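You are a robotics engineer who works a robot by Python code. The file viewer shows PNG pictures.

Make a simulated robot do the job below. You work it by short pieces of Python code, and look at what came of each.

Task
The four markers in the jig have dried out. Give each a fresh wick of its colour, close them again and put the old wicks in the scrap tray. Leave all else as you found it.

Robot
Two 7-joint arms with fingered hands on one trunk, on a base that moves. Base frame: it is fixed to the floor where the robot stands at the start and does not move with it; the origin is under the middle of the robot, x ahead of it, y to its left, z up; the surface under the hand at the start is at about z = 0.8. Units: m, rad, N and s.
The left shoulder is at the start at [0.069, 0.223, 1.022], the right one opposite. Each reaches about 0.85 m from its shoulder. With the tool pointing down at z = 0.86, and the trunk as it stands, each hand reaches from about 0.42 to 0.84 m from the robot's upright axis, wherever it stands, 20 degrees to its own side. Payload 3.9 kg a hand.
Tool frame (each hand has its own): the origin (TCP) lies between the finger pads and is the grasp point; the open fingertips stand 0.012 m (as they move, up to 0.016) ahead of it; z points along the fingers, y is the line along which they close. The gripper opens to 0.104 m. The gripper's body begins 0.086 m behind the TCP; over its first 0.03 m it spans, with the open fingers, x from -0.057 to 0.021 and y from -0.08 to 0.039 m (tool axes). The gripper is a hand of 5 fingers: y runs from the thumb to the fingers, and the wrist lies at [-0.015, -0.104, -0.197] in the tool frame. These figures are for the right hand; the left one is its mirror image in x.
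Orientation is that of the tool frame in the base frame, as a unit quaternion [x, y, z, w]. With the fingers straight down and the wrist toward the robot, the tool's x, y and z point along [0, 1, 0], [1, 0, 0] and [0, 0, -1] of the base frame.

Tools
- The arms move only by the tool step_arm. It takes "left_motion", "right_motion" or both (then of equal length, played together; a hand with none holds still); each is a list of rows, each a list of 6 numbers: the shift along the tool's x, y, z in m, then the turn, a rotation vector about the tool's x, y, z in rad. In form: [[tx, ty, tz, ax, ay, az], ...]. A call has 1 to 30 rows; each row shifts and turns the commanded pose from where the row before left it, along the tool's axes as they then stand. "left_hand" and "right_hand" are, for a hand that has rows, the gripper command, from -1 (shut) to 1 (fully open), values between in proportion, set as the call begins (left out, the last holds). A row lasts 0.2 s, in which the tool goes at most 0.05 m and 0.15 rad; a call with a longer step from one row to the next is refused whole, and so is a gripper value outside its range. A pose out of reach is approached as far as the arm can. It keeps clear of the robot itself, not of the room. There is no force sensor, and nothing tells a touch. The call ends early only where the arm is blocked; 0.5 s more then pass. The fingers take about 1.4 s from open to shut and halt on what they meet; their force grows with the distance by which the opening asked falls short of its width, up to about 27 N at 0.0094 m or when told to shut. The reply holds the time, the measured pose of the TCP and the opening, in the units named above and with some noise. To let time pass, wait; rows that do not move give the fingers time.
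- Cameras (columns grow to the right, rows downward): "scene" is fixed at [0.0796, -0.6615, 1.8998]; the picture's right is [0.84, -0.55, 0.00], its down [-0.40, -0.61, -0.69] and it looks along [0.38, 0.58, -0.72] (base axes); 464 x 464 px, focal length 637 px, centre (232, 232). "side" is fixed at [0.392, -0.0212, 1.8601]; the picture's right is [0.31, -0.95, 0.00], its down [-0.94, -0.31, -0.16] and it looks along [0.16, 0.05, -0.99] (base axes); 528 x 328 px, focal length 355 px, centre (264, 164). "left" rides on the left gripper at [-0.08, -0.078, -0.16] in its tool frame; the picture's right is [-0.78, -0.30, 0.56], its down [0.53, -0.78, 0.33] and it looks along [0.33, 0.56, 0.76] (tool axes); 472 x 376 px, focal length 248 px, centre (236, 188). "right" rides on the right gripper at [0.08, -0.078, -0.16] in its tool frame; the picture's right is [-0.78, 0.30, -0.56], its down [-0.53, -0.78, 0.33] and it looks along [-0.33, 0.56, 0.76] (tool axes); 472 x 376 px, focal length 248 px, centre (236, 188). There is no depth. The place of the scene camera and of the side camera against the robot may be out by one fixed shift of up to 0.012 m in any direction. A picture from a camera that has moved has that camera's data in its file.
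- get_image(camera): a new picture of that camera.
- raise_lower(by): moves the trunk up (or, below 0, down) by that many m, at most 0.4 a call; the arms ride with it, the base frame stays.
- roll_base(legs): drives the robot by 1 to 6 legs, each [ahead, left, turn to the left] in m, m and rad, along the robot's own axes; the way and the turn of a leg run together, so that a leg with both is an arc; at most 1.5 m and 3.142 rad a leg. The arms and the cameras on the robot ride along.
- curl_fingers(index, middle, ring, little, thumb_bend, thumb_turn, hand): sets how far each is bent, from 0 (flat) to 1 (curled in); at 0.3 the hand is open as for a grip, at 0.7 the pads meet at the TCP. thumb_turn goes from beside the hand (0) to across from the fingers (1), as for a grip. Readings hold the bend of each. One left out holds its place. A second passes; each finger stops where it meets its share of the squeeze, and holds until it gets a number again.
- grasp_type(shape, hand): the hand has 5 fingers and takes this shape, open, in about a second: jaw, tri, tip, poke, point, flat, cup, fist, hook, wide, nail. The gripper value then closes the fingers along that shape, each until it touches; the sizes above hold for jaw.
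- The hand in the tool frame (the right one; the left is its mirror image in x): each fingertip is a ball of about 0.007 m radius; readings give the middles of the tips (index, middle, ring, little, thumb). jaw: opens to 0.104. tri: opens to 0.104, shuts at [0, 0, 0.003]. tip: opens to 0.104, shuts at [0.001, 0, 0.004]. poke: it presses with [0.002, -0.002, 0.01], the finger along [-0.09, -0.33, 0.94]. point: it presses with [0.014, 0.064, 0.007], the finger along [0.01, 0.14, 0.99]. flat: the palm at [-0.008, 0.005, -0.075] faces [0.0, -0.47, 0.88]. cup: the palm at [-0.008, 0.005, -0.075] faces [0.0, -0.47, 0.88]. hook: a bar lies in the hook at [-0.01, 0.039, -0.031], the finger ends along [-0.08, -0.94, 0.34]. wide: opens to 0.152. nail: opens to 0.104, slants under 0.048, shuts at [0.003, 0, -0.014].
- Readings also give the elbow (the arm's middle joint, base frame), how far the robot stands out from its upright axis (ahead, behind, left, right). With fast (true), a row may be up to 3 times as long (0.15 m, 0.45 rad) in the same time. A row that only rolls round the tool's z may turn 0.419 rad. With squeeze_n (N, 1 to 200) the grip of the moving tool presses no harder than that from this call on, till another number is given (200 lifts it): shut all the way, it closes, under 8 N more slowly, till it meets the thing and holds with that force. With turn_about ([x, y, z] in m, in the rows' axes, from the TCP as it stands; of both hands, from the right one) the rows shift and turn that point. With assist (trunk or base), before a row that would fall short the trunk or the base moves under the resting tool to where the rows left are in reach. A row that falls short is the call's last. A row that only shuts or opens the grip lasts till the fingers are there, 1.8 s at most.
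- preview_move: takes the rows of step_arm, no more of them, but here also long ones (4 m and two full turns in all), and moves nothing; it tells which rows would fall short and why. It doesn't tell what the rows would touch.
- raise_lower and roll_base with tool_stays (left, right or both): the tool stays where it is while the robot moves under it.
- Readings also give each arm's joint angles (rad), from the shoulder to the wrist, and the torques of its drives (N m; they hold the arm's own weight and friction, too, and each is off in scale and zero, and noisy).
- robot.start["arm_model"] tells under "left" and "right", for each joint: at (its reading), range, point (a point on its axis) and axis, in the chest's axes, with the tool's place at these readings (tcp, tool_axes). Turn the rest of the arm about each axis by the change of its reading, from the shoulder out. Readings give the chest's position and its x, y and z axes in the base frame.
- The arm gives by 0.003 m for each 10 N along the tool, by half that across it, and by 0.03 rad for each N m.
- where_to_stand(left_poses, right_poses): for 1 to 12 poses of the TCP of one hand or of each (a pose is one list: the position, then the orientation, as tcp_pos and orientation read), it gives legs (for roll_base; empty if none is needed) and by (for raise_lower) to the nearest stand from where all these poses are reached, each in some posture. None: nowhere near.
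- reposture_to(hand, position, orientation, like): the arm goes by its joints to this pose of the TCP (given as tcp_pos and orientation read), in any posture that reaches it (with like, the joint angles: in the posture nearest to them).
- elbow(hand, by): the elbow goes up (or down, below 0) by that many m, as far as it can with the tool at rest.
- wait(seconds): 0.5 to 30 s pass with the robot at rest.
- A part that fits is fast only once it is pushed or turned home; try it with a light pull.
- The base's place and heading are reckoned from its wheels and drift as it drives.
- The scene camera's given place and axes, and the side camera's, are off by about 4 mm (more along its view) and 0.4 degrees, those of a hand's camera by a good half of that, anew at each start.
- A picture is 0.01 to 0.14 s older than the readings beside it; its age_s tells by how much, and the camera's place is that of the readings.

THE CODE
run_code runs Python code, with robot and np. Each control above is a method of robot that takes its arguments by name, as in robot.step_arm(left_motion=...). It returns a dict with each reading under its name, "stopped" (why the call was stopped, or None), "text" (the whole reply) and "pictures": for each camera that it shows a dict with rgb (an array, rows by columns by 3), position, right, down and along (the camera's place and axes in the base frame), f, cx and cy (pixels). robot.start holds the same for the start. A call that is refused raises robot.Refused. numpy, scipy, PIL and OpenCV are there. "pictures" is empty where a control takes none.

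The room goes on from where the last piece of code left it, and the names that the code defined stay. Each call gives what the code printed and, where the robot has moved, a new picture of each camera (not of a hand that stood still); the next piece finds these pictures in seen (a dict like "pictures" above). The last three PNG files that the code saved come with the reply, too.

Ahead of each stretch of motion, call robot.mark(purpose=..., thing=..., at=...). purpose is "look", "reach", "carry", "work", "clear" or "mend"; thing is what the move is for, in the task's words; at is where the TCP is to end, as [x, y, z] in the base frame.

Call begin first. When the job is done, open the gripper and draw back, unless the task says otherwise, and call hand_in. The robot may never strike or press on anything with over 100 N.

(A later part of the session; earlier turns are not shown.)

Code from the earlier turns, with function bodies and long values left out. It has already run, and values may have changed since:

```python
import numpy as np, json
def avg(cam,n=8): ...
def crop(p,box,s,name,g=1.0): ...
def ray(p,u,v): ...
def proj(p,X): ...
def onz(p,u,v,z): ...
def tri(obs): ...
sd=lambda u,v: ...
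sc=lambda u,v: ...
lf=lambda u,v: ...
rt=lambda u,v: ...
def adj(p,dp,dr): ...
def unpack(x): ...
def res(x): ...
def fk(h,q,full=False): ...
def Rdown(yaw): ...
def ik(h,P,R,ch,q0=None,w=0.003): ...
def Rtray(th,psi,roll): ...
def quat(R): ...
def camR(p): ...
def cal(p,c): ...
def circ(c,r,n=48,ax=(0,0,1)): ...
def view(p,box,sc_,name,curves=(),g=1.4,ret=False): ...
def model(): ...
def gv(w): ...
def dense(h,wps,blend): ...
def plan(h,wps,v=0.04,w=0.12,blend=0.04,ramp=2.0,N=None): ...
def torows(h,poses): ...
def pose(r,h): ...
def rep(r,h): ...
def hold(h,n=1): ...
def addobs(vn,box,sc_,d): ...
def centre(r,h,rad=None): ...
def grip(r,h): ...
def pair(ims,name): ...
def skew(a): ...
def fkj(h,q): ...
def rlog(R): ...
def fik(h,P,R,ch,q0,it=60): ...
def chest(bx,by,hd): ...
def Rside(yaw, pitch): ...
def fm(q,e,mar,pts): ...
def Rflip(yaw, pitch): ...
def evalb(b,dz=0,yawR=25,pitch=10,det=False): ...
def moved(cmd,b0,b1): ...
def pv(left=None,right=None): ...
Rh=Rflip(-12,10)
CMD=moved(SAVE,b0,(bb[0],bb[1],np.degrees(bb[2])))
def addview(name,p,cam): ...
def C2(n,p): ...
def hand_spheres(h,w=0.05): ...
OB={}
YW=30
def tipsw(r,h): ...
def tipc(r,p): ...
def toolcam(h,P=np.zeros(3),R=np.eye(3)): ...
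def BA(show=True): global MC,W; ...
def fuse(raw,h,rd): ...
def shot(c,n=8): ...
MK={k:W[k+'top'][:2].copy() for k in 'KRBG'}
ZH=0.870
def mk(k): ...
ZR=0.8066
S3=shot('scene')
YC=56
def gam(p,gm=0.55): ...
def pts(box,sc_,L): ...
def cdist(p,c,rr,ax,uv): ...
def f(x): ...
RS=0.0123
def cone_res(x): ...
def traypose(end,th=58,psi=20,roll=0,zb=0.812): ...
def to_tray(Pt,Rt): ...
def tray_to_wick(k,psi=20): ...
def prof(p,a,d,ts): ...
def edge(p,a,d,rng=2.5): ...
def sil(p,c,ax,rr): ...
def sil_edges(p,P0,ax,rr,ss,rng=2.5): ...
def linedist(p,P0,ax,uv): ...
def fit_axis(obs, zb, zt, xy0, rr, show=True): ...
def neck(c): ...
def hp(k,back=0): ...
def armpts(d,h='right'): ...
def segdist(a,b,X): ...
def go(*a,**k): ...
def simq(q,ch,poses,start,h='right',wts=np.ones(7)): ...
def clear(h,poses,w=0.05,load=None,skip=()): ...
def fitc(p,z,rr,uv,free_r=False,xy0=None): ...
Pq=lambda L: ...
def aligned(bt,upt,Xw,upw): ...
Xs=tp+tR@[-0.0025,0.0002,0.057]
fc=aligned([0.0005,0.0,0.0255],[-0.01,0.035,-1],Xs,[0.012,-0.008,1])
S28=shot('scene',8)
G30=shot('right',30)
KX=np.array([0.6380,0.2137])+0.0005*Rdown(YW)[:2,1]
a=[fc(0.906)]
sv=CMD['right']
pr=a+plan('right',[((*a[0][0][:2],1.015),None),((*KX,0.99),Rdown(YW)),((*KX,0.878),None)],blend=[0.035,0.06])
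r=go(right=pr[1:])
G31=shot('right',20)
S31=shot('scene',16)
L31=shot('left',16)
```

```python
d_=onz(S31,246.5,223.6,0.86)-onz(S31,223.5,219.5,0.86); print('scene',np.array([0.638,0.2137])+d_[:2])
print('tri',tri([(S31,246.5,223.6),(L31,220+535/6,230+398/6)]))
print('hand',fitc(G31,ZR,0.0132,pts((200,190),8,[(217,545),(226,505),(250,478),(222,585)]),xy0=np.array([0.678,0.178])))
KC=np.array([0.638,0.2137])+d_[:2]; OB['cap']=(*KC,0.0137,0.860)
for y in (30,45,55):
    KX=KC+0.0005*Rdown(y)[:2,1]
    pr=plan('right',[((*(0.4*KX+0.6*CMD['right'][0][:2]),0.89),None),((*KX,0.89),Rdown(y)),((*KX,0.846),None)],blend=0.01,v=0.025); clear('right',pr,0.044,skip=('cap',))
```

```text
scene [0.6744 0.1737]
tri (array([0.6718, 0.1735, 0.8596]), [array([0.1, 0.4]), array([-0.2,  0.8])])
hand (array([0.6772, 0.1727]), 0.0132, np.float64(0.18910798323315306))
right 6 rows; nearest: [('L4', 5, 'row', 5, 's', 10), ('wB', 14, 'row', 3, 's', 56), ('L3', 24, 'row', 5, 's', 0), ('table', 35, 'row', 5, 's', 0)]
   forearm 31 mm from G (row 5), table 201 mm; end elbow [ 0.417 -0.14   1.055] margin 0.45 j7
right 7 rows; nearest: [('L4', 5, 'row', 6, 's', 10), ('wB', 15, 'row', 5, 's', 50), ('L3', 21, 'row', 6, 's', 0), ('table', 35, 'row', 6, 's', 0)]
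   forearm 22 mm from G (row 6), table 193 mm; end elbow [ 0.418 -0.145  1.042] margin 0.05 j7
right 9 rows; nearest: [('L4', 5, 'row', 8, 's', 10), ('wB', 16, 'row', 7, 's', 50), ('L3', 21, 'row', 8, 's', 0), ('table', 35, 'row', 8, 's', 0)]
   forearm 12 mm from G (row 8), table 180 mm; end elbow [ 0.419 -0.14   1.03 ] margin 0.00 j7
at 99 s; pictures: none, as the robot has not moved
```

```python
KC=np.array([0.675,0.1733]); KX=KC+0.0005*Rdown(YW)[:2,1]
robot.mark(purpose="reach",thing="cap of the black marker",at=[*KX,0.848])
pr=plan('right',[((*(0.5*KX+0.5*CMD['right'][0][:2]),0.886),None),((*KX,0.881),Rdown(YW))],blend=0.02,v=0.03)
r=go(right=pr)
G32=shot('right',20)
view(gam(G32,0.6),(170,200,270,290),10,'a.png',[circ([*KC,z],rr) for z,rr in [(ZR,0.0132),(0.860,0.012)]],g=1.6)
```

```text
right t 99.9 pos [0.6752 0.1741 0.8811] err mm [-0.2  0.5  0.1] rot mrad [-1. -2. -0.] w 0.0455 stop None
   tips [[8.7, 30.1, 3.9], [-9.2, 30.7, 4.0], [0.9, -31.3, 2.6]] q [1.939, 0.312, -1.669, 1.066, -1.759, 1.038, -2.552] tau [18.67, -0.45, 6.98, -0.84, -0.4, -0.57, 0.22]
at 100 s; pictures: scene, right, side, a.png
```

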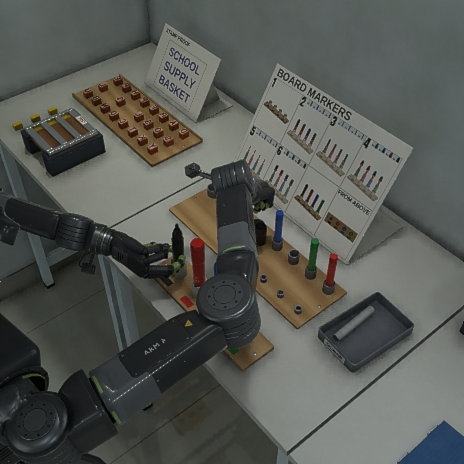

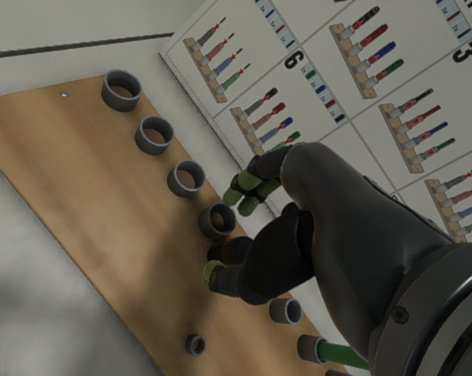

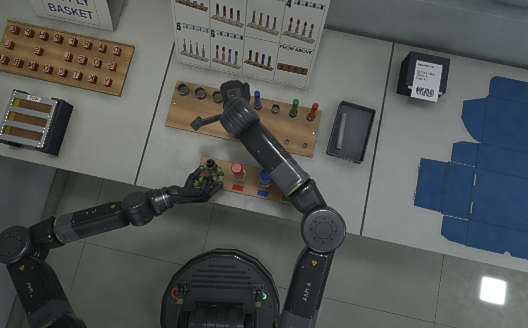

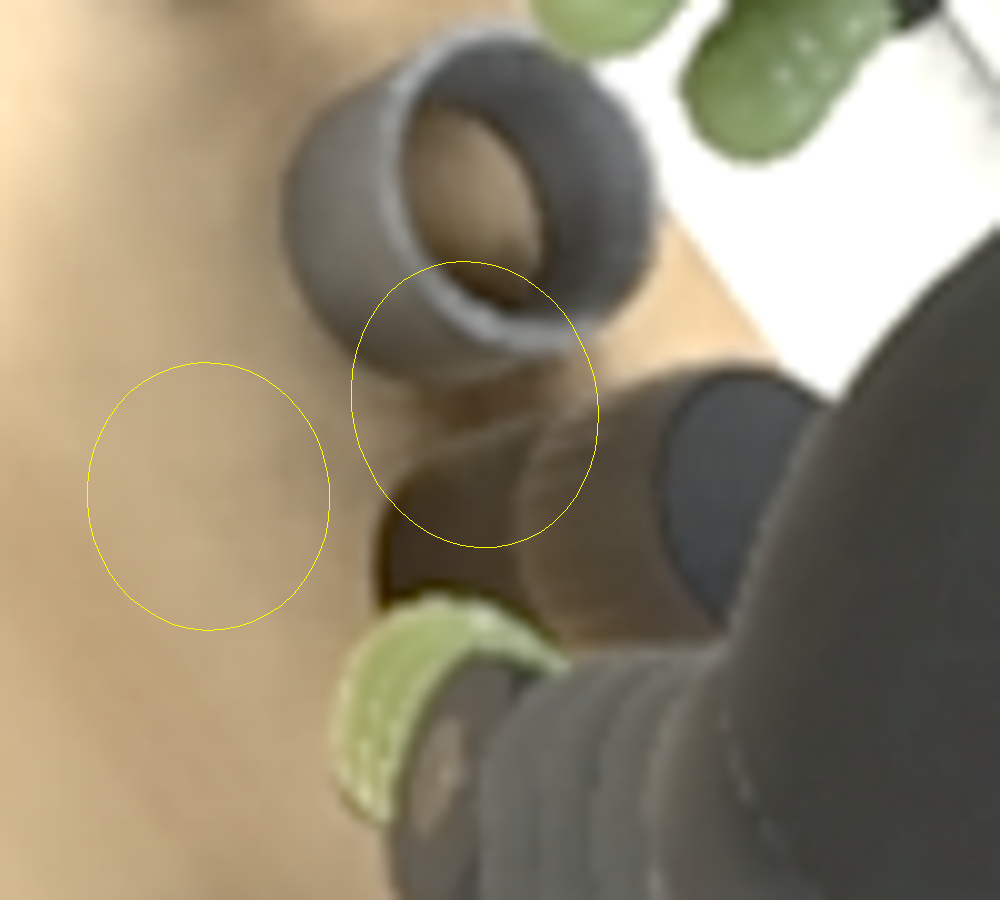

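```python
S32=shot('scene',8); L32=shot('left',8)
r=robot.wait(seconds=1.5); last=r; print(r['t'])
S33=shot('scene',8); G33=shot('right',16); L33=shot('left',8)
pair([view(gam(q,0.7),(225,195,300,270),9,'',[],g=1.6,ret=True) for q in (S32,S33)],'a.png')
pair([view(gam(q,0.6),(170,190,290,310),5.5,'',[],g=1.6,ret=True) for q in (G32,G33)],'b.png')
pair([view(gam(q,0.6),(250,230,370,340),5.5,'',[],g=1.6,ret=True) for q in (L32,L33)],'c.png')
```

```text
101.4
at 101 s; pictures: scene, side, a.png, b.png, c.png
```

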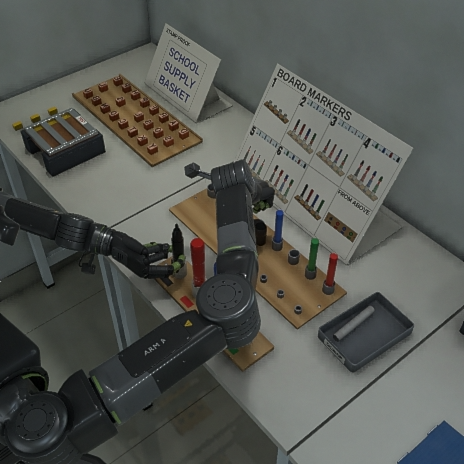

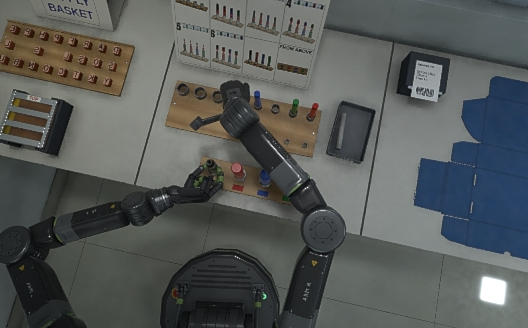

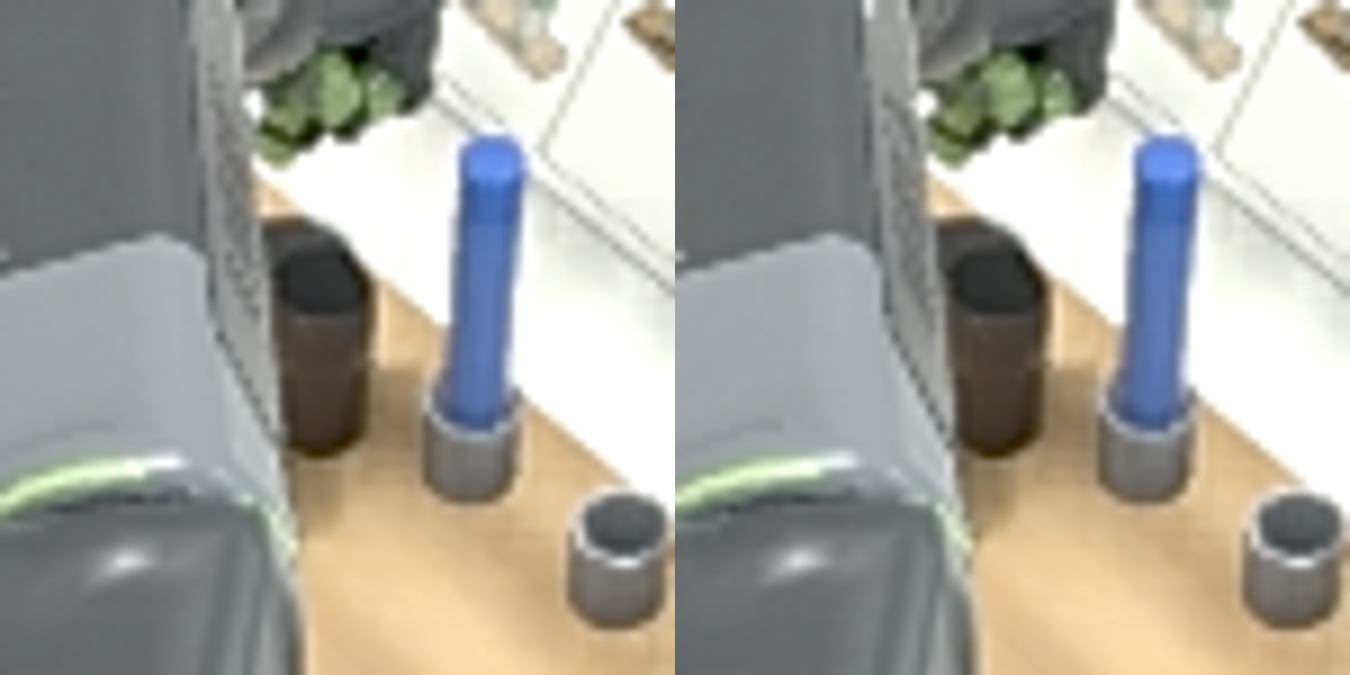

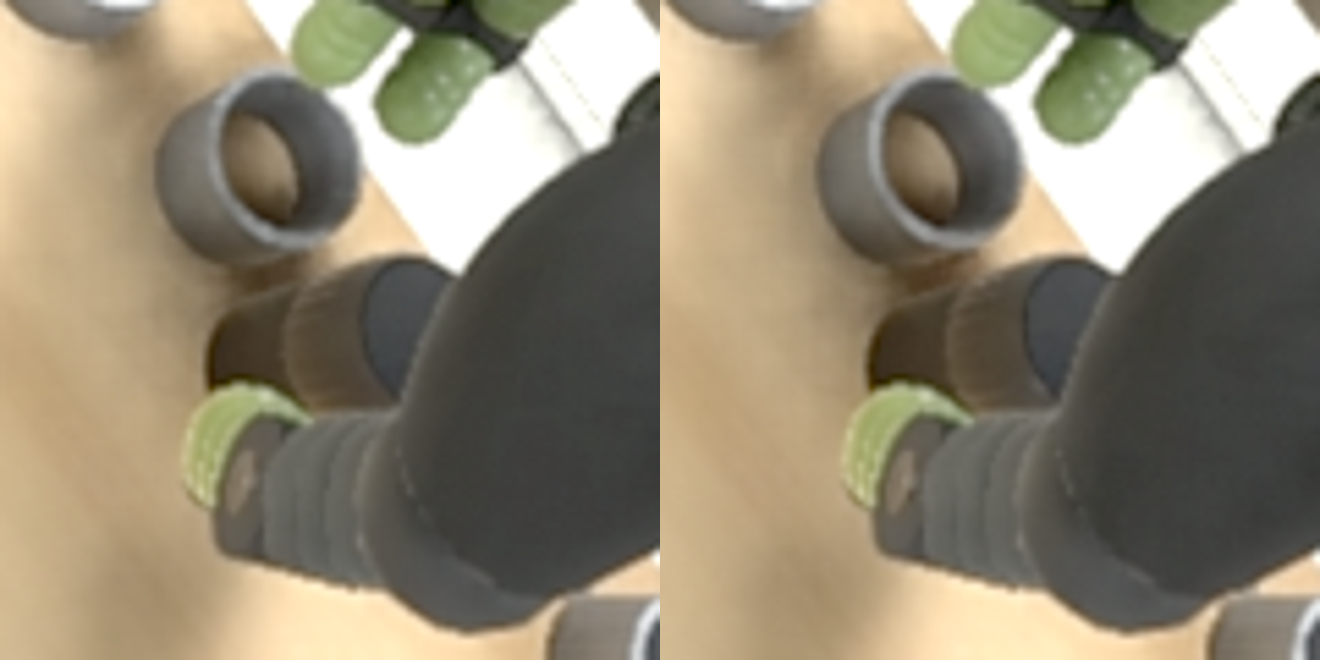

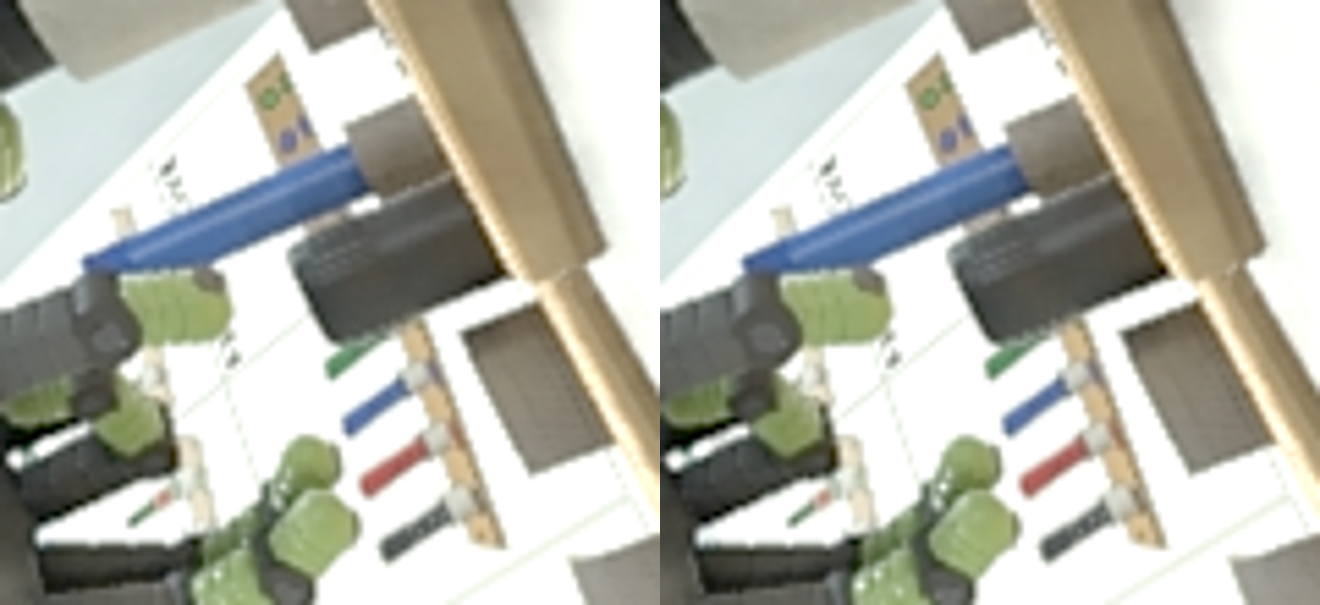

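```python
print('cap',fitc(G33,0.860,0.012,pts((170,200),10,[(658,480),(672,415),(715,372),(775,375),(680,560),(715,612)]),xy0=np.array([0.70,0.152])))
KC=fitc(G33,0.860,0.012,pts((170,200),10,[(658,480),(672,415),(715,372),(775,375),(680,560),(715,612)]),xy0=np.array([0.70,0.152]))[0]
OB.pop('cap'); OB['capK']=(*KC,0.0137,0.860)
def hand_spheres(h,w=0.05):
    a=w/2+0.007; caps=[]
    for x in (0.008,-0.009):
        caps+=[((x,a,0.003),(x,0.029+0.4*a,-0.035),0.0075,0.01),((x,0.029+0.4*a,-0.035),(x,0.03,-0.085),0.01,0.012)]
    caps+=[((0,-a,0.003),(0,-0.022-0.7*a,-0.022),0.0075,0.011),((0,-0.022-0.7*a,-0.022),(0,-0.03-0.3*a,-0.06),0.011,0.016),((0,-0.03-0.3*a,-0.06),(0,-0.06,-0.11),0.016,0.022)]
    for L in ([(-0.024,0.031,-0.078),(-0.025,0.018,-0.031),(-0.025,-0.008,-0.035),(-0.025,-0.006,-0.06)],[(-0.044,0.02,-0.078),(-0.039,0.008,-0.036),(-0.037,-0.011,-0.042),(-0.037,-0.007,-0.066)]):
        caps+=[(L[i],L[i+1],0.0095,0.0095) for i in range(3)]
    caps+=[((-0.018,0.005,-0.105),(-0.015,-0.06,-0.14),0.033,0.038),((-0.015,-0.06,-0.14),(-0.015,-0.104,-0.197),0.038,0.052),((0.02,-0.078,-0.16),(0.085,-0.084,-0.168),0.012,0.024)]
    P=[];r=[]
    for p,q,r0,r1 in caps:
        for t in np.linspace(0,1,5): P.append(np.array(p)*(1-t)+np.array(q)*t); r.append(r0*(1-t)+r1*t)
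    P=np.array(P)
    return (P*[-1,1,1] if h=='left' else P),np.array(r)
def hp(k,back=0): return (np.r_[MK[k],ZH+0.0005]-(back+0.0025)*Rh[:,2]+0.001*Rh[:,1],Rh)
def holder_path(k0,k1,N=None):
    a=hp(k0,0.052)[0]; b=hp(k1,0.052)[0]; a[2]=b[2]=ZH+0.005
    return hold('left')+plan('left',[(a,Rh),(b,Rh),hp(k1)],blend=0.022,v=0.03,N=N)
pl=holder_path('K','R'); OB['mK']=(*MK['K'],0.0123,0.963)
RX=MK['R']+0.0005*Rdown(YW)[:2,1]
p=CMD['right'][0]
pr=plan('right',[((*p[:2],1.0),None),((*RX,1.025),Rdown(YW)),((*RX,0.99),None)],blend=[0.06,0.018],N=len(pl))
clear('left',pl,0.046); clear('right',pr,0.046); go(left=pl,right=pr,prev=True)
```

```text
cap (array([0.6949, 0.1504]), 0.012, np.float64(0.7117248314636682))
left 9 rows; nearest: [('mK', 5, 'row', 8, 's', 24), ('mR', 8, 'row', 8, 's', 20), ('sockK', 12, 'row', 0, 's', 0), ('sockR', 12, 'row', 8, 's', 0)]
   forearm 134 mm from K (row 8), table 87 mm; end elbow [0.183 0.502 0.899] margin 0.30 j4
right 11 rows; nearest: [('mR', 15, 'row', 10, 's', 20), ('wB', 16, 'row', 0, 's', 54), ('capK', 21, 'row', 0, 's', 10), ('L4', 44, 'row', 0, 's', 10)]
   forearm 56 mm from G (row 0), table 225 mm; end elbow [ 0.373 -0.263  1.14 ] margin 0.36 j7
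11 rows: every row is in reach
left fingertips at the last pose, as now bent (base frame): [[0.495, 0.078, 0.861], [0.498, 0.077, 0.879], [0.437, 0.112, 0.907], [0.435, 0.114, 0.919], [0.503, 0.113, 0.871]]
right fingertips at the last pose, as now bent (base frame): [[0.519, 0.119, 0.986], [0.528, 0.104, 0.987], [0.503, 0.071, 1.046], [0.508, 0.061, 1.052], [0.47, 0.081, 0.987]]
at 101 s; pictures: scene, side
```

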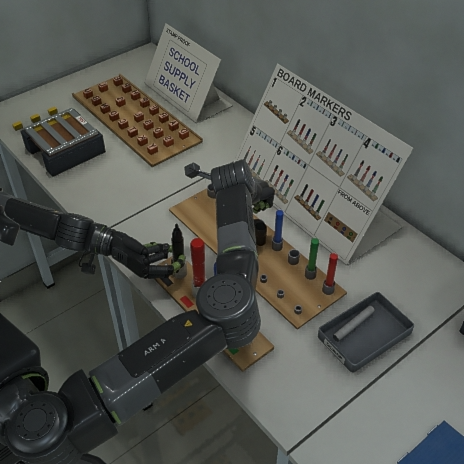

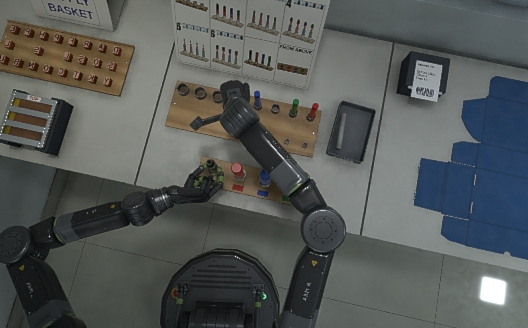

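```python
pr=plan('right',[((*p[:2],1.0),None),((*RX,1.03),Rdown(YW)),((*RX,0.957),None)],blend=[0.06,0.03])
pl=holder_path('K','R',N=len(pr)-1)
assert clear('right',pr,0.046)>0.012
robot.mark(purpose="reach",thing="barrel and cap of the red marker",at=[*RX,0.957])
r=go(left=pl,right=pr,lh=gv(0.043))
G40=shot('right',16); L40=shot('left',8)
view(gam(G40,0.7),(150,185,290,300),7.5,'a.png',mk('R'),g=1.6)
view(gam(L40,0.7),(170,160,330,320),5,'b.png',mk('R'),g=1.6)
```

```text
right 11 rows; nearest: [('mR', 8, 'row', 9, 's', 20), ('wB', 16, 'row', 0, 's', 54), ('capK', 22, 'row', 0, 's', 10), ('mB', 27, 'row', 10, 's', 59)]
   forearm 57 mm from G (row 0), table 225 mm; end elbow [ 0.377 -0.267  1.126] margin 0.35 j7
left t 104.3 pos [0.4952 0.0955 0.8723] err mm [ 0.2 -0.1  1.4] rot mrad [-6.  4.  5.] w 0.0415 stop None
   tips [[-9.8, 28.0, 4.0], [9.1, 28.6, 4.0], [0.4, -28.7, 2.8]] q [1.333, 0.543, -1.379, 2.009, 0.365, -0.37, -0.621] tau [13.23, 0.89, 6.64, 2.36, -0.23, 0.59, -0.06]
right t 104.3 pos [0.4982 0.0958 0.9574] err mm [ 0.2 -0.5  0.4] rot mrad [ 2. -1. -3.] w 0.0455 stop None
   tips [[8.7, 30.1, 3.9], [-8.4, 29.9, 4.1], [0.9, -31.3, 2.6]] q [2.218, 0.703, -1.653, 1.937, -1.744, 1.288, -2.096] tau [12.48, -2.78, 8.04, -2.36, -0.48, -0.25, 0.06]
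at 104 s; pictures: scene, right, left, side, a.png, b.png
```

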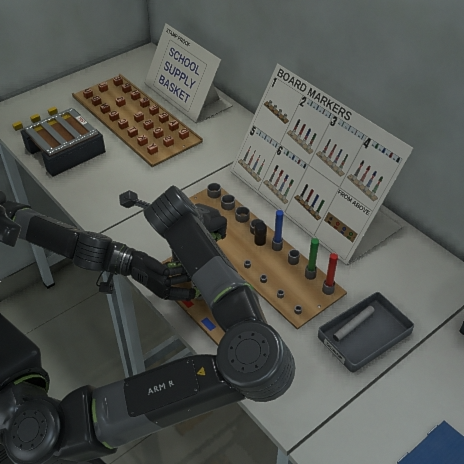

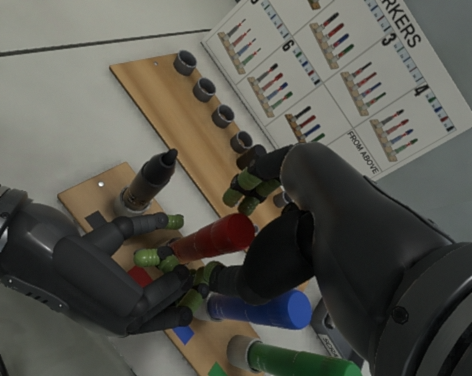

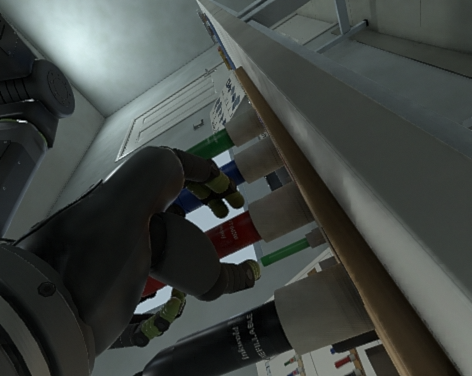

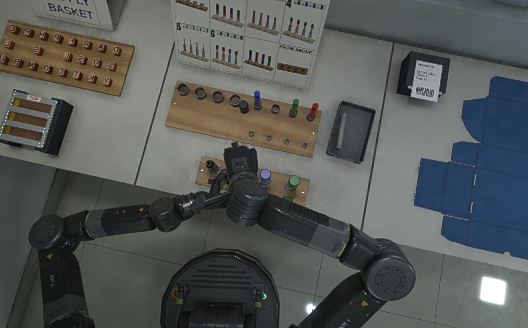

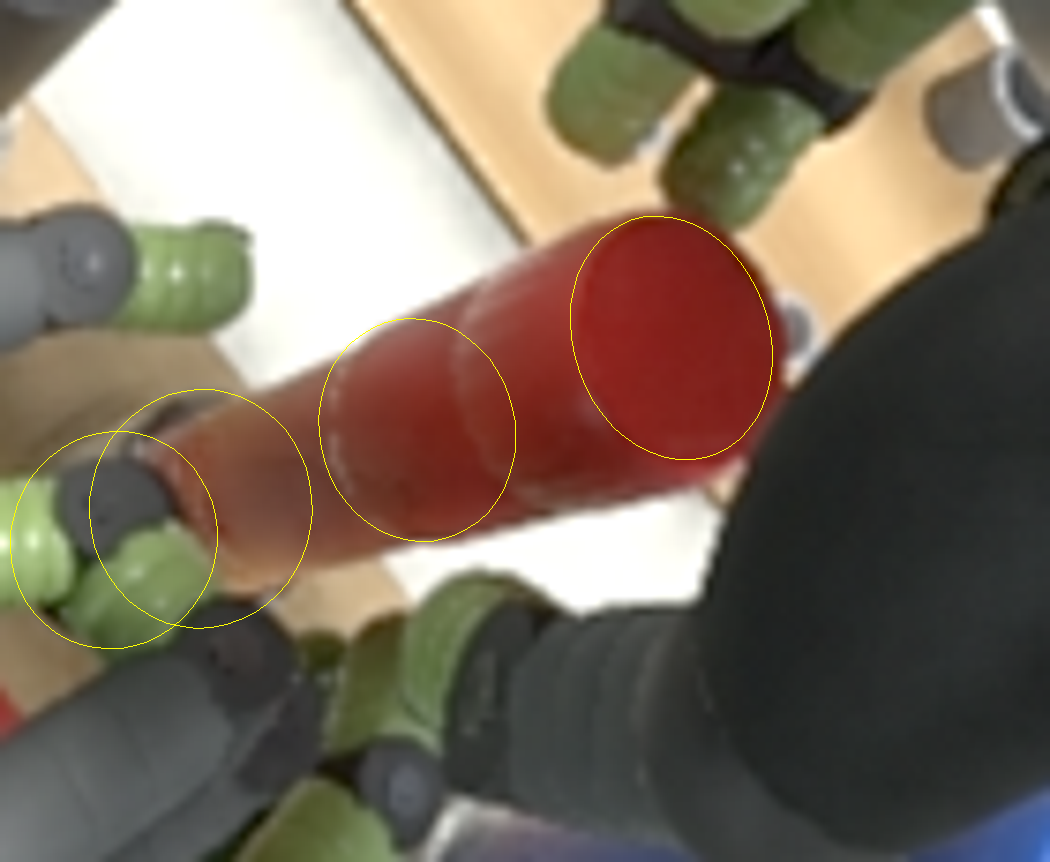

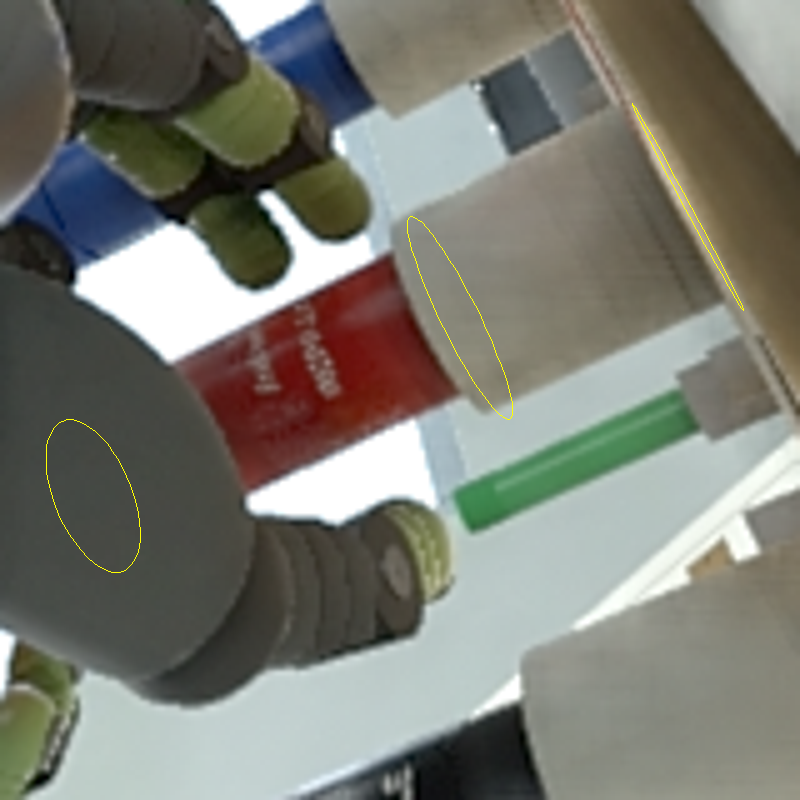

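```python
r=go(left=hold('left'),right=hold('right'),lh=-1,rh=-1,sq=22); grip(r,'right')
G41=shot('right',8)
robot.mark(purpose="work",thing="cap of the red marker",at=[*RX,1.018])
def pull(xy,z0,z1,R):
    zs=[z0+d for d in (0.004,0.009,0.015,0.025)]
    n=int(np.ceil((z1-zs[-1])/0.018)); zs+=list(np.linspace(zs[-1],z1,n+1)[1:]) if n>0 else []
    return [(np.r_[xy,z],R) for z in zs]
r=go(right=pull(RX,0.957,1.018,Rdown(YW))); grip(r,'right'); rep(r,'left')
G42=shot('right',30)
view(gam(G42,0.7),(150,200,260,290),10,'a.png',[circ([*MK['R'],z],rr) for z,rr in [(0.9175,RS),(0.948,0.006)]],g=1.7)
```

```text
left t 106.8 pos [0.4954 0.0954 0.872 ] err mm [ 0.4 -0.2  1.1] rot mrad [-6.  4.  5.] w 0.0188 stop None
   tips [[-8.7, 16.0, 3.7], [8.2, 16.3, 3.1], [-0.3, -16.4, 3.3]] q [1.333, 0.543, -1.379, 2.009, 0.365, -0.37, -0.621] tau [12.59, 1.46, 6.43, 3.74, -0.17, 0.73, -0.03]
right t 106.8 pos [0.4984 0.0956 0.9572] err mm [ 0.4 -0.7  0.2] rot mrad [-1. -2. -0.] w 0.0177 stop None
   tips [[9.5, 15.5, 4.0], [-8.8, 12.7, 3.7], [-0.7, -19.0, 3.4]] q [2.218, 0.703, -1.653, 1.939, -1.745, 1.29, -2.096] tau [12.41, -2.45, 7.63, -2.32, -0.63, -0.36, 0.23]
   centre in tool mm [ 2.7 -1.2] dia 22.2 world [0.4956 0.098  0.957 ]
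right t 108.6 pos [0.4968 0.0981 1.0187] err mm [-1.2  1.8  0.7] rot mrad [-1. -2. -0.] w 0.0174 stop None
   tips [[7.3, 16.1, 3.7], [-9.7, 11.2, 3.9], [-0.7, -19.0, 3.4]] q [2.299, 0.663, -1.576, 1.833, -1.625, 1.381, -2.176] tau [13.21, -2.31, 7.62, -2.87, -0.51, -0.25, 0.09]
   centre in tool mm [ 3.1 -1.4] dia 22.0 world [0.4952 0.0983 1.018 ]
left t 108.6 pos [0.4949 0.0951 0.872 ] err mm [-0.1 -0.5  1.1] rot mrad [-6.  4.  5.] w 0.0186 stop None
   tips [[-8.7, 16.0, 3.7], [8.2, 16.3, 3.1], [-0.3, -16.4, 3.3]] q [1.332, 0.541, -1.379, 2.009, 0.365, -0.372, -0.62] tau [12.68, 1.33, 5.89, 2.64, -0.07, 0.47, -0.02]
at 109 s; pictures: scene, right, left, side, a.png
```

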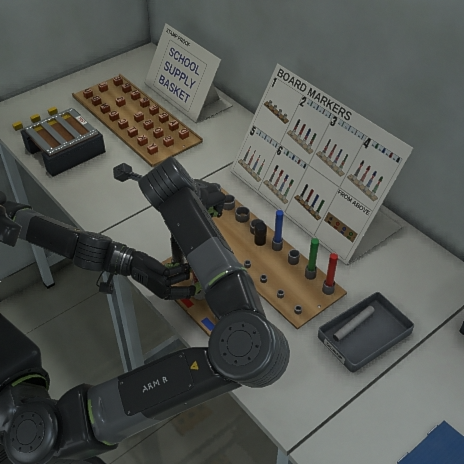

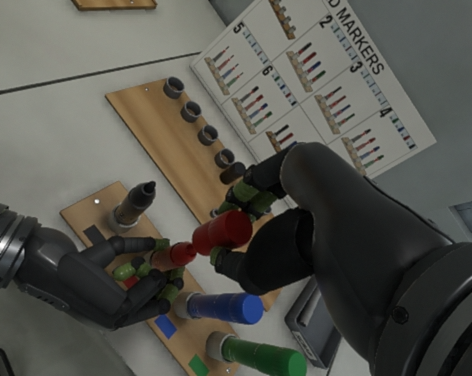

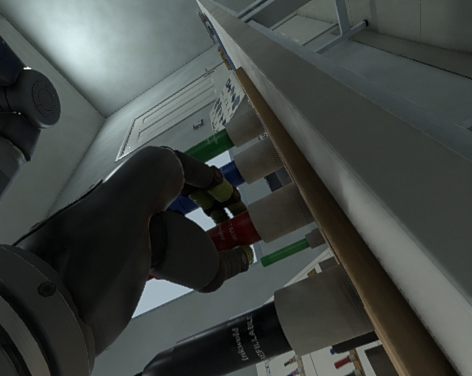

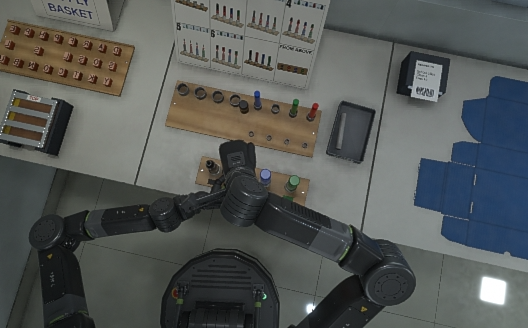

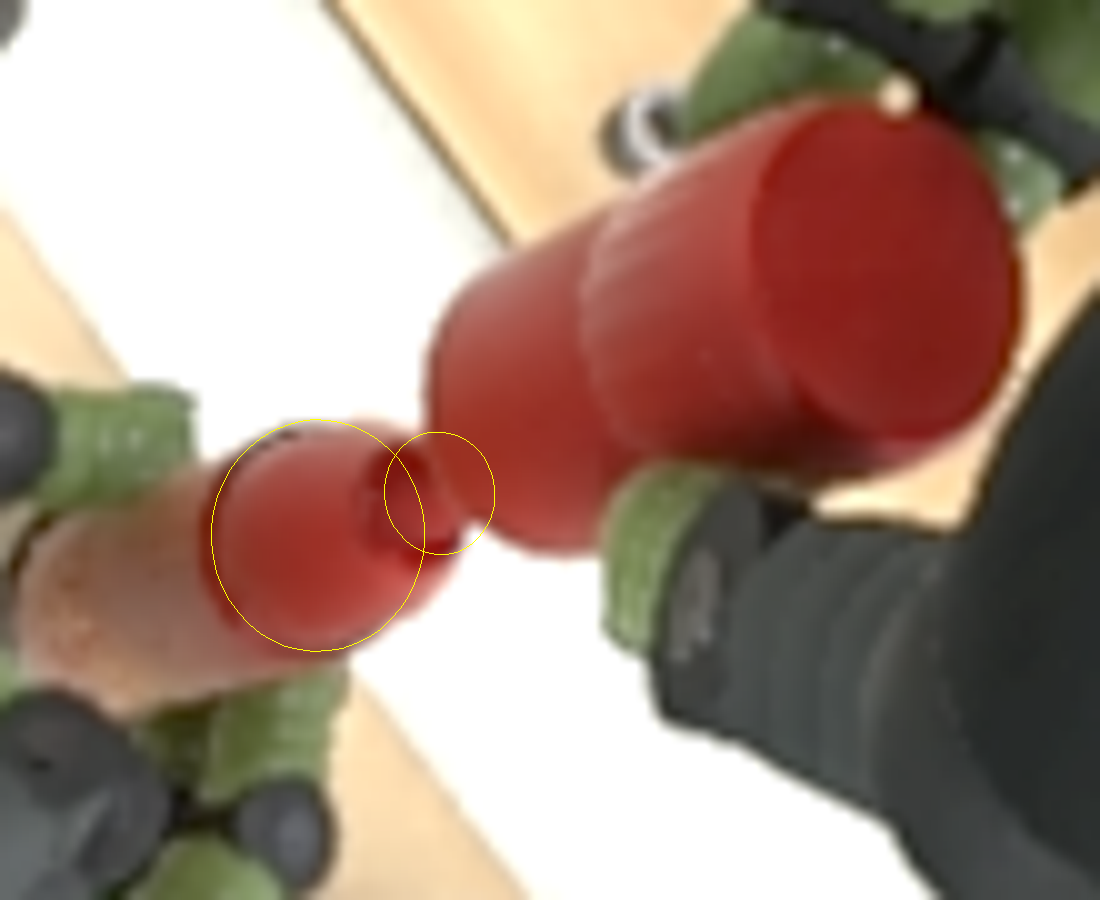

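```python
def setdown(xy,z,yaw,zc):
    p=CMD['right'][0]; m=np.array(xy)*0.75+p[:2]*0.25
    return plan('right',[((*m,max(p[2],zc)),Rdown(yaw)),((*xy,z+0.085),Rdown(yaw)),((*xy,z+0.009),None)],blend=[0.05,0.035])+[(np.r_[xy,z+d],Rdown(yaw)) for d in (0.004,0)]
def hop(xy,z,yaw,zc,zc2=None,b=(0.05,0.035)):
    p=CMD['right'][0]
    return plan('right',[((*p[:2],zc),None),((*xy,zc if zc2 is None else zc2),Rdown(yaw)),((*xy,z),None)],blend=list(b))
OB['mR']=(*MK['R'],0.008,0.963); OB['mK']=(*MK['K'],0.008,0.963)
PC=np.array([0.626,0.222]); pr=setdown(PC,0.8445,YW,1.018)
assert clear('right',pr,0.044,load=(0.04,0.013))>0.012
robot.mark(purpose="carry",thing="cap of the red marker",at=[*PC,0.8445])
r=go(right=pr); grip(r,'right')
G43=shot('right',8)
AX=np.array([0.4968,0.0962])+0.001*Rdown(YC)[:2,1]
robot.mark(purpose="reach",thing="cone of the red marker",at=[*AX,0.931])
go(right=hold('right'),rh=gv(0.042),quiet=True); G44=shot('right',12)
OB['cap']=(*(PC+0.002*Rdown(YW)[:2,0]),0.0137,0.860)
pr=hop(AX,0.931,YC,0.995,1.015,(0.075,0.035))
assert clear('right',pr,0.042)>0.012
r=go(right=pr)
G45=shot('right',20)
view(gam(G45,0.7),(170,195,280,290),10,'a.png',[circ([0.4968,0.0962,z],rr) for z,rr in [(0.9175,RS),(0.948,0.006)]],g=1.7)
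view(gam(G44,0.7),(170,195,280,290),8,'b.png',[circ([*OB['cap'][:2],z],rr) for z,rr in [(ZR,0.0132),(0.86,0.012)]],g=1.7)
```

```text
right 12 rows; nearest: [('table', -2, 'row', 11, 's', 91), ('mR', 9, 'row', 0, 's', 91), ('L3', 29, 'row', 11, 's', 10), ('mK', 36, 'row', 11, 's', 73)]
   forearm 45 mm from B (row 11), table 201 mm; end elbow [ 0.414 -0.117  1.068] margin 0.60 j7
right t 111.7 pos [0.6265 0.2238 0.8451] err mm [0.5 1.8 0.6] rot mrad [-1. -2. -0.] w 0.0162 stop None
   tips [[8.5, 16.2, 4.0], [-8.0, 12.7, 3.8], [-0.7, -19.0, 3.4]] q [1.918, 0.251, -1.731, 1.206, -1.869, 1.025, -2.304] tau [18.86, -0.23, 7.59, -1.03, -0.41, -0.31, 0.14]
   centre in tool mm [ 3.6 -1.3] dia 22.4 world [0.6231 0.2245 0.8445]
right 12 rows; nearest: [('mR', 7, 'row', 11, 's', 43), ('cap', 7, 'row', 0, 's', 20), ('mK', 24, 'row', 11, 's', 4), ('mB', 25, 'row', 11, 's', 27)]
   forearm 48 mm from G (row 0), table 208 mm; end elbow [ 0.379 -0.288  1.086] margin 0.25 j7
right t 116.4 pos [0.4972 0.0977 0.9319] err mm [-0.2  0.7  0.9] rot mrad [-4.  1. -1.] w 0.0419 stop None
   tips [[9.1, 27.8, 3.4], [-9.3, 28.0, 4.3], [0.0, -29.1, 2.4]] q [2.037, 0.777, -1.555, 1.885, -1.614, 1.115, -2.674] tau [13.52, -2.25, 8.05, -1.37, -0.2, -0.62, 0.12]
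at 116 s; pictures: scene, right, side, a.png, b.png
```

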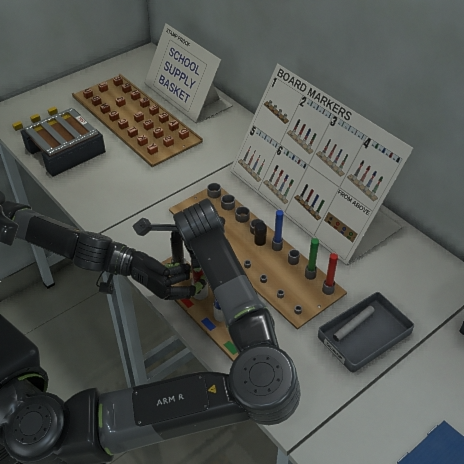

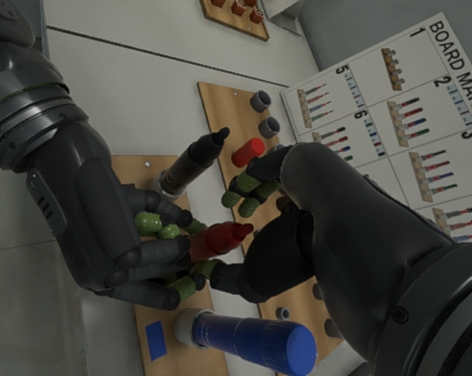

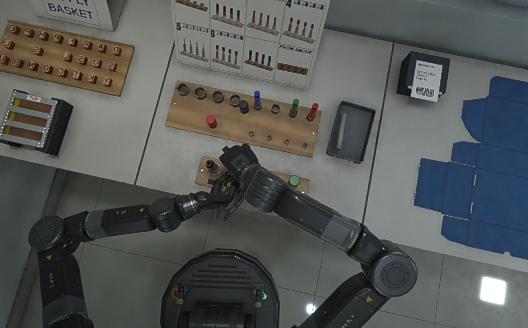

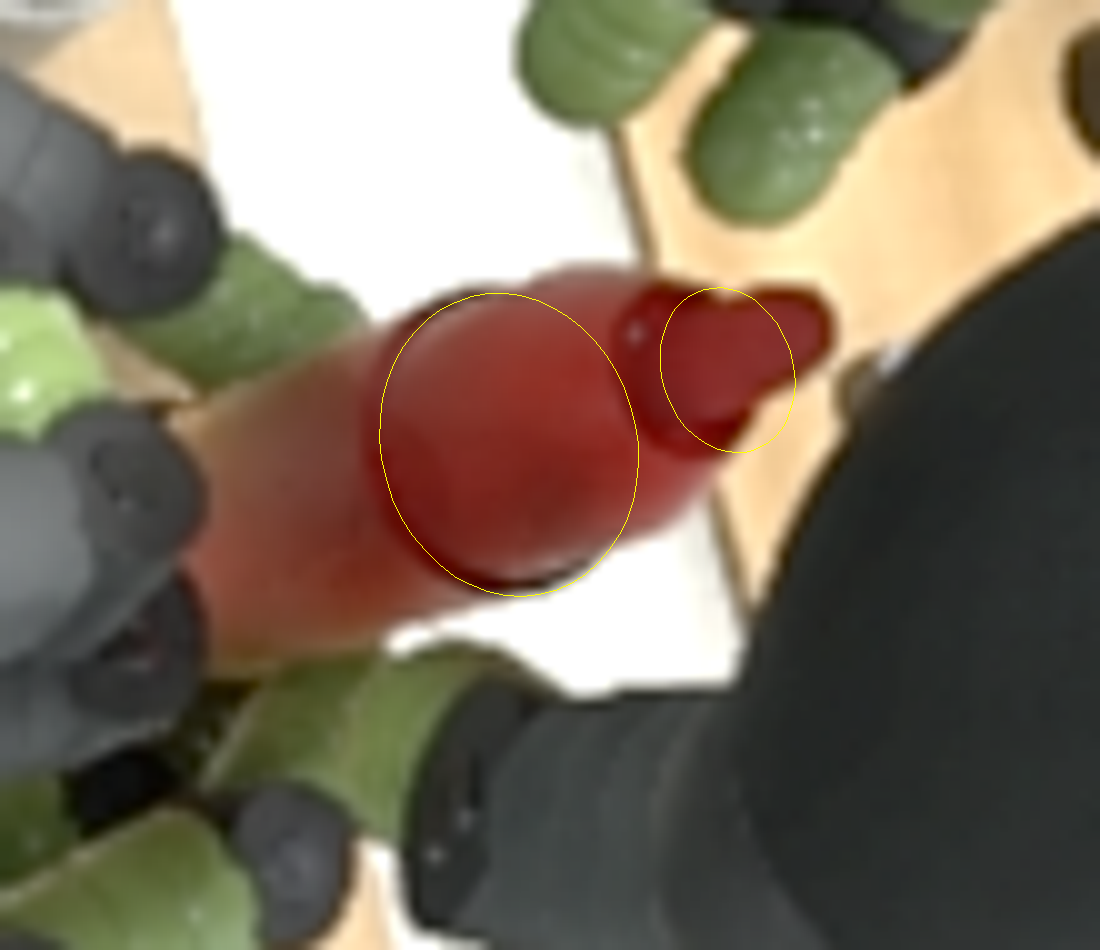

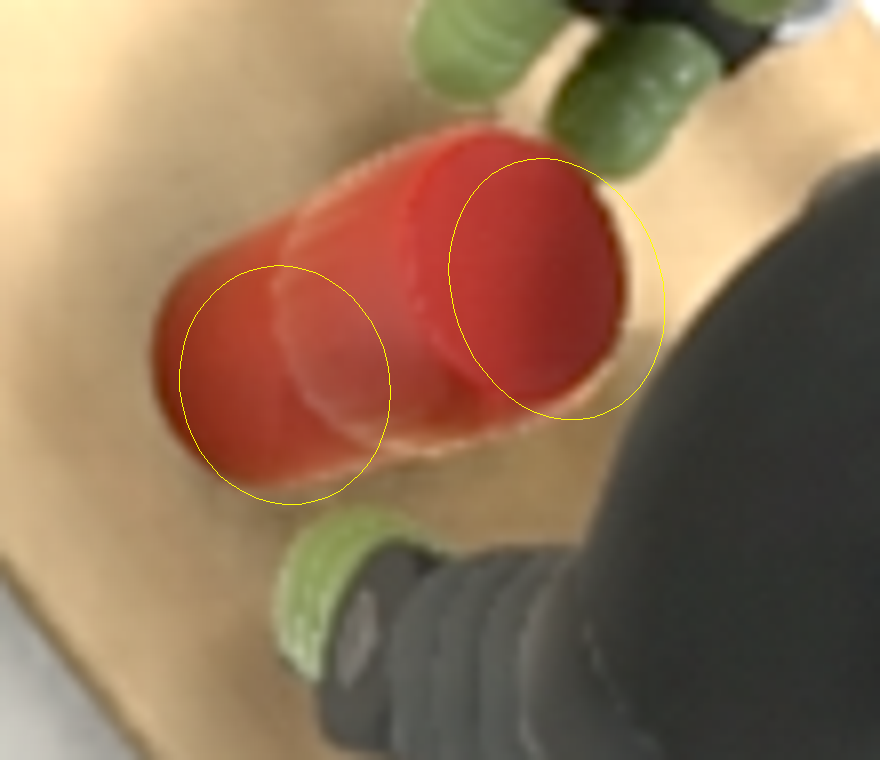

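```python
OB['cap']=(0.6235,0.2265,0.0137,0.860); RC=np.array([0.6235,0.2265])
tp,tR=CMD['right']; AX=AX+tR[:2,:2]@[0.0002,-0.0012]
r=go(right=[(np.r_[AX,0.931],tR)]+[(np.r_[AX,0.931],tR)]*3,rh=-1,sq=16); grip(r,'right'); G46=shot('right',12)
```

```text
right t 117.6 pos [0.4965 0.0966 0.9311] err mm [-0.   0.5  0.1] rot mrad [-4. -1. -1.] w 0.0164 stop None
   tips [[8.8, 11.2, 3.0], [-8.8, 12.1, 4.3], [0.7, -20.8, 3.0]] q [2.037, 0.78, -1.555, 1.892, -1.614, 1.115, -2.67] tau [12.72, -1.81, 7.64, -1.42, -0.22, -0.52, 0.15]
   centre in tool mm [-0.8 -3.4] dia 20.9 world [0.4953 0.0929 0.931 ]
at 118 s; pictures: scene, right, side
```

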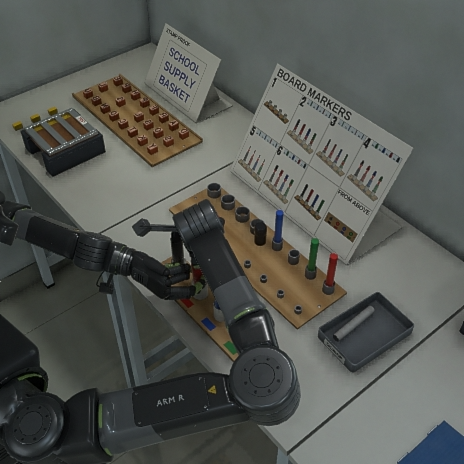

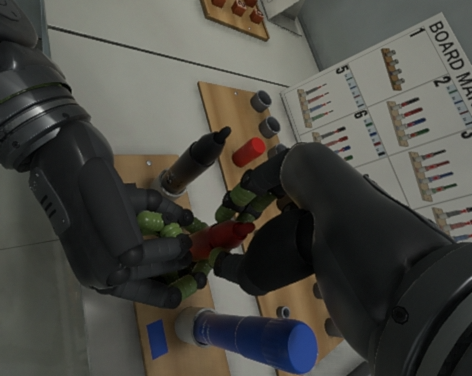

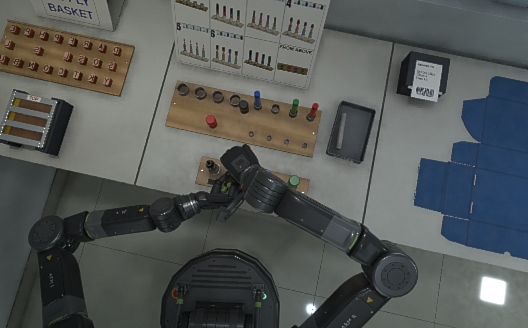

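```python
c_,rad=centre(r,'right'); assert 0.007<rad<0.0115 and abs(c_[0])<0.004
robot.mark(purpose="work",thing="cone of the red marker",at=[*AX,0.975])
r=go(right=pull(AX,0.931,0.975,tR)); grip(r,'right'); rep(r,'left')
G47=shot('right',30); S47=shot('scene',8)
pair([view(gam(q,0.7),(170,200,275,285),6.5,'',[],g=1.7,ret=True) for q in (G46,G47)],'a.png')
view(gam(S47,0.7),(175,230,220,305),12,'b.png',[],g=1.6)
```

```text
right t 119.3 pos [0.4968 0.0974 0.9766] err mm [0.3 1.3 1.6] rot mrad [-4.  1. -1.] w 0.0104 stop None
   tips [[9.9, 9.5, 5.7], [-8.6, 9.6, 4.9], [-0.9, -17.8, 3.6]] q [2.1, 0.754, -1.499, 1.831, -1.529, 1.197, -2.707] tau [12.84, -2.21, 8.23, -1.28, -0.31, -0.72, 0.19]
   centre in tool mm [ 0.6 -2.6] dia 16.5 world [0.4946 0.0943 0.975 ]
left t 119.3 pos [0.4945 0.0957 0.8715] err mm [-0.5  0.1  0.6] rot mrad [-5.  4.  4.] w 0.0181 stop None
   tips [[-7.6, 16.8, 4.0], [9.5, 16.3, 3.8], [-0.3, -16.4, 3.3]] q [1.318, 0.541, -1.382, 1.997, 0.358, -0.36, -0.623] tau [13.13, 1.86, 5.78, 3.0, -0.04, 0.43, 0.0]
at 119 s; pictures: scene, right, side, a.png, b.png
```

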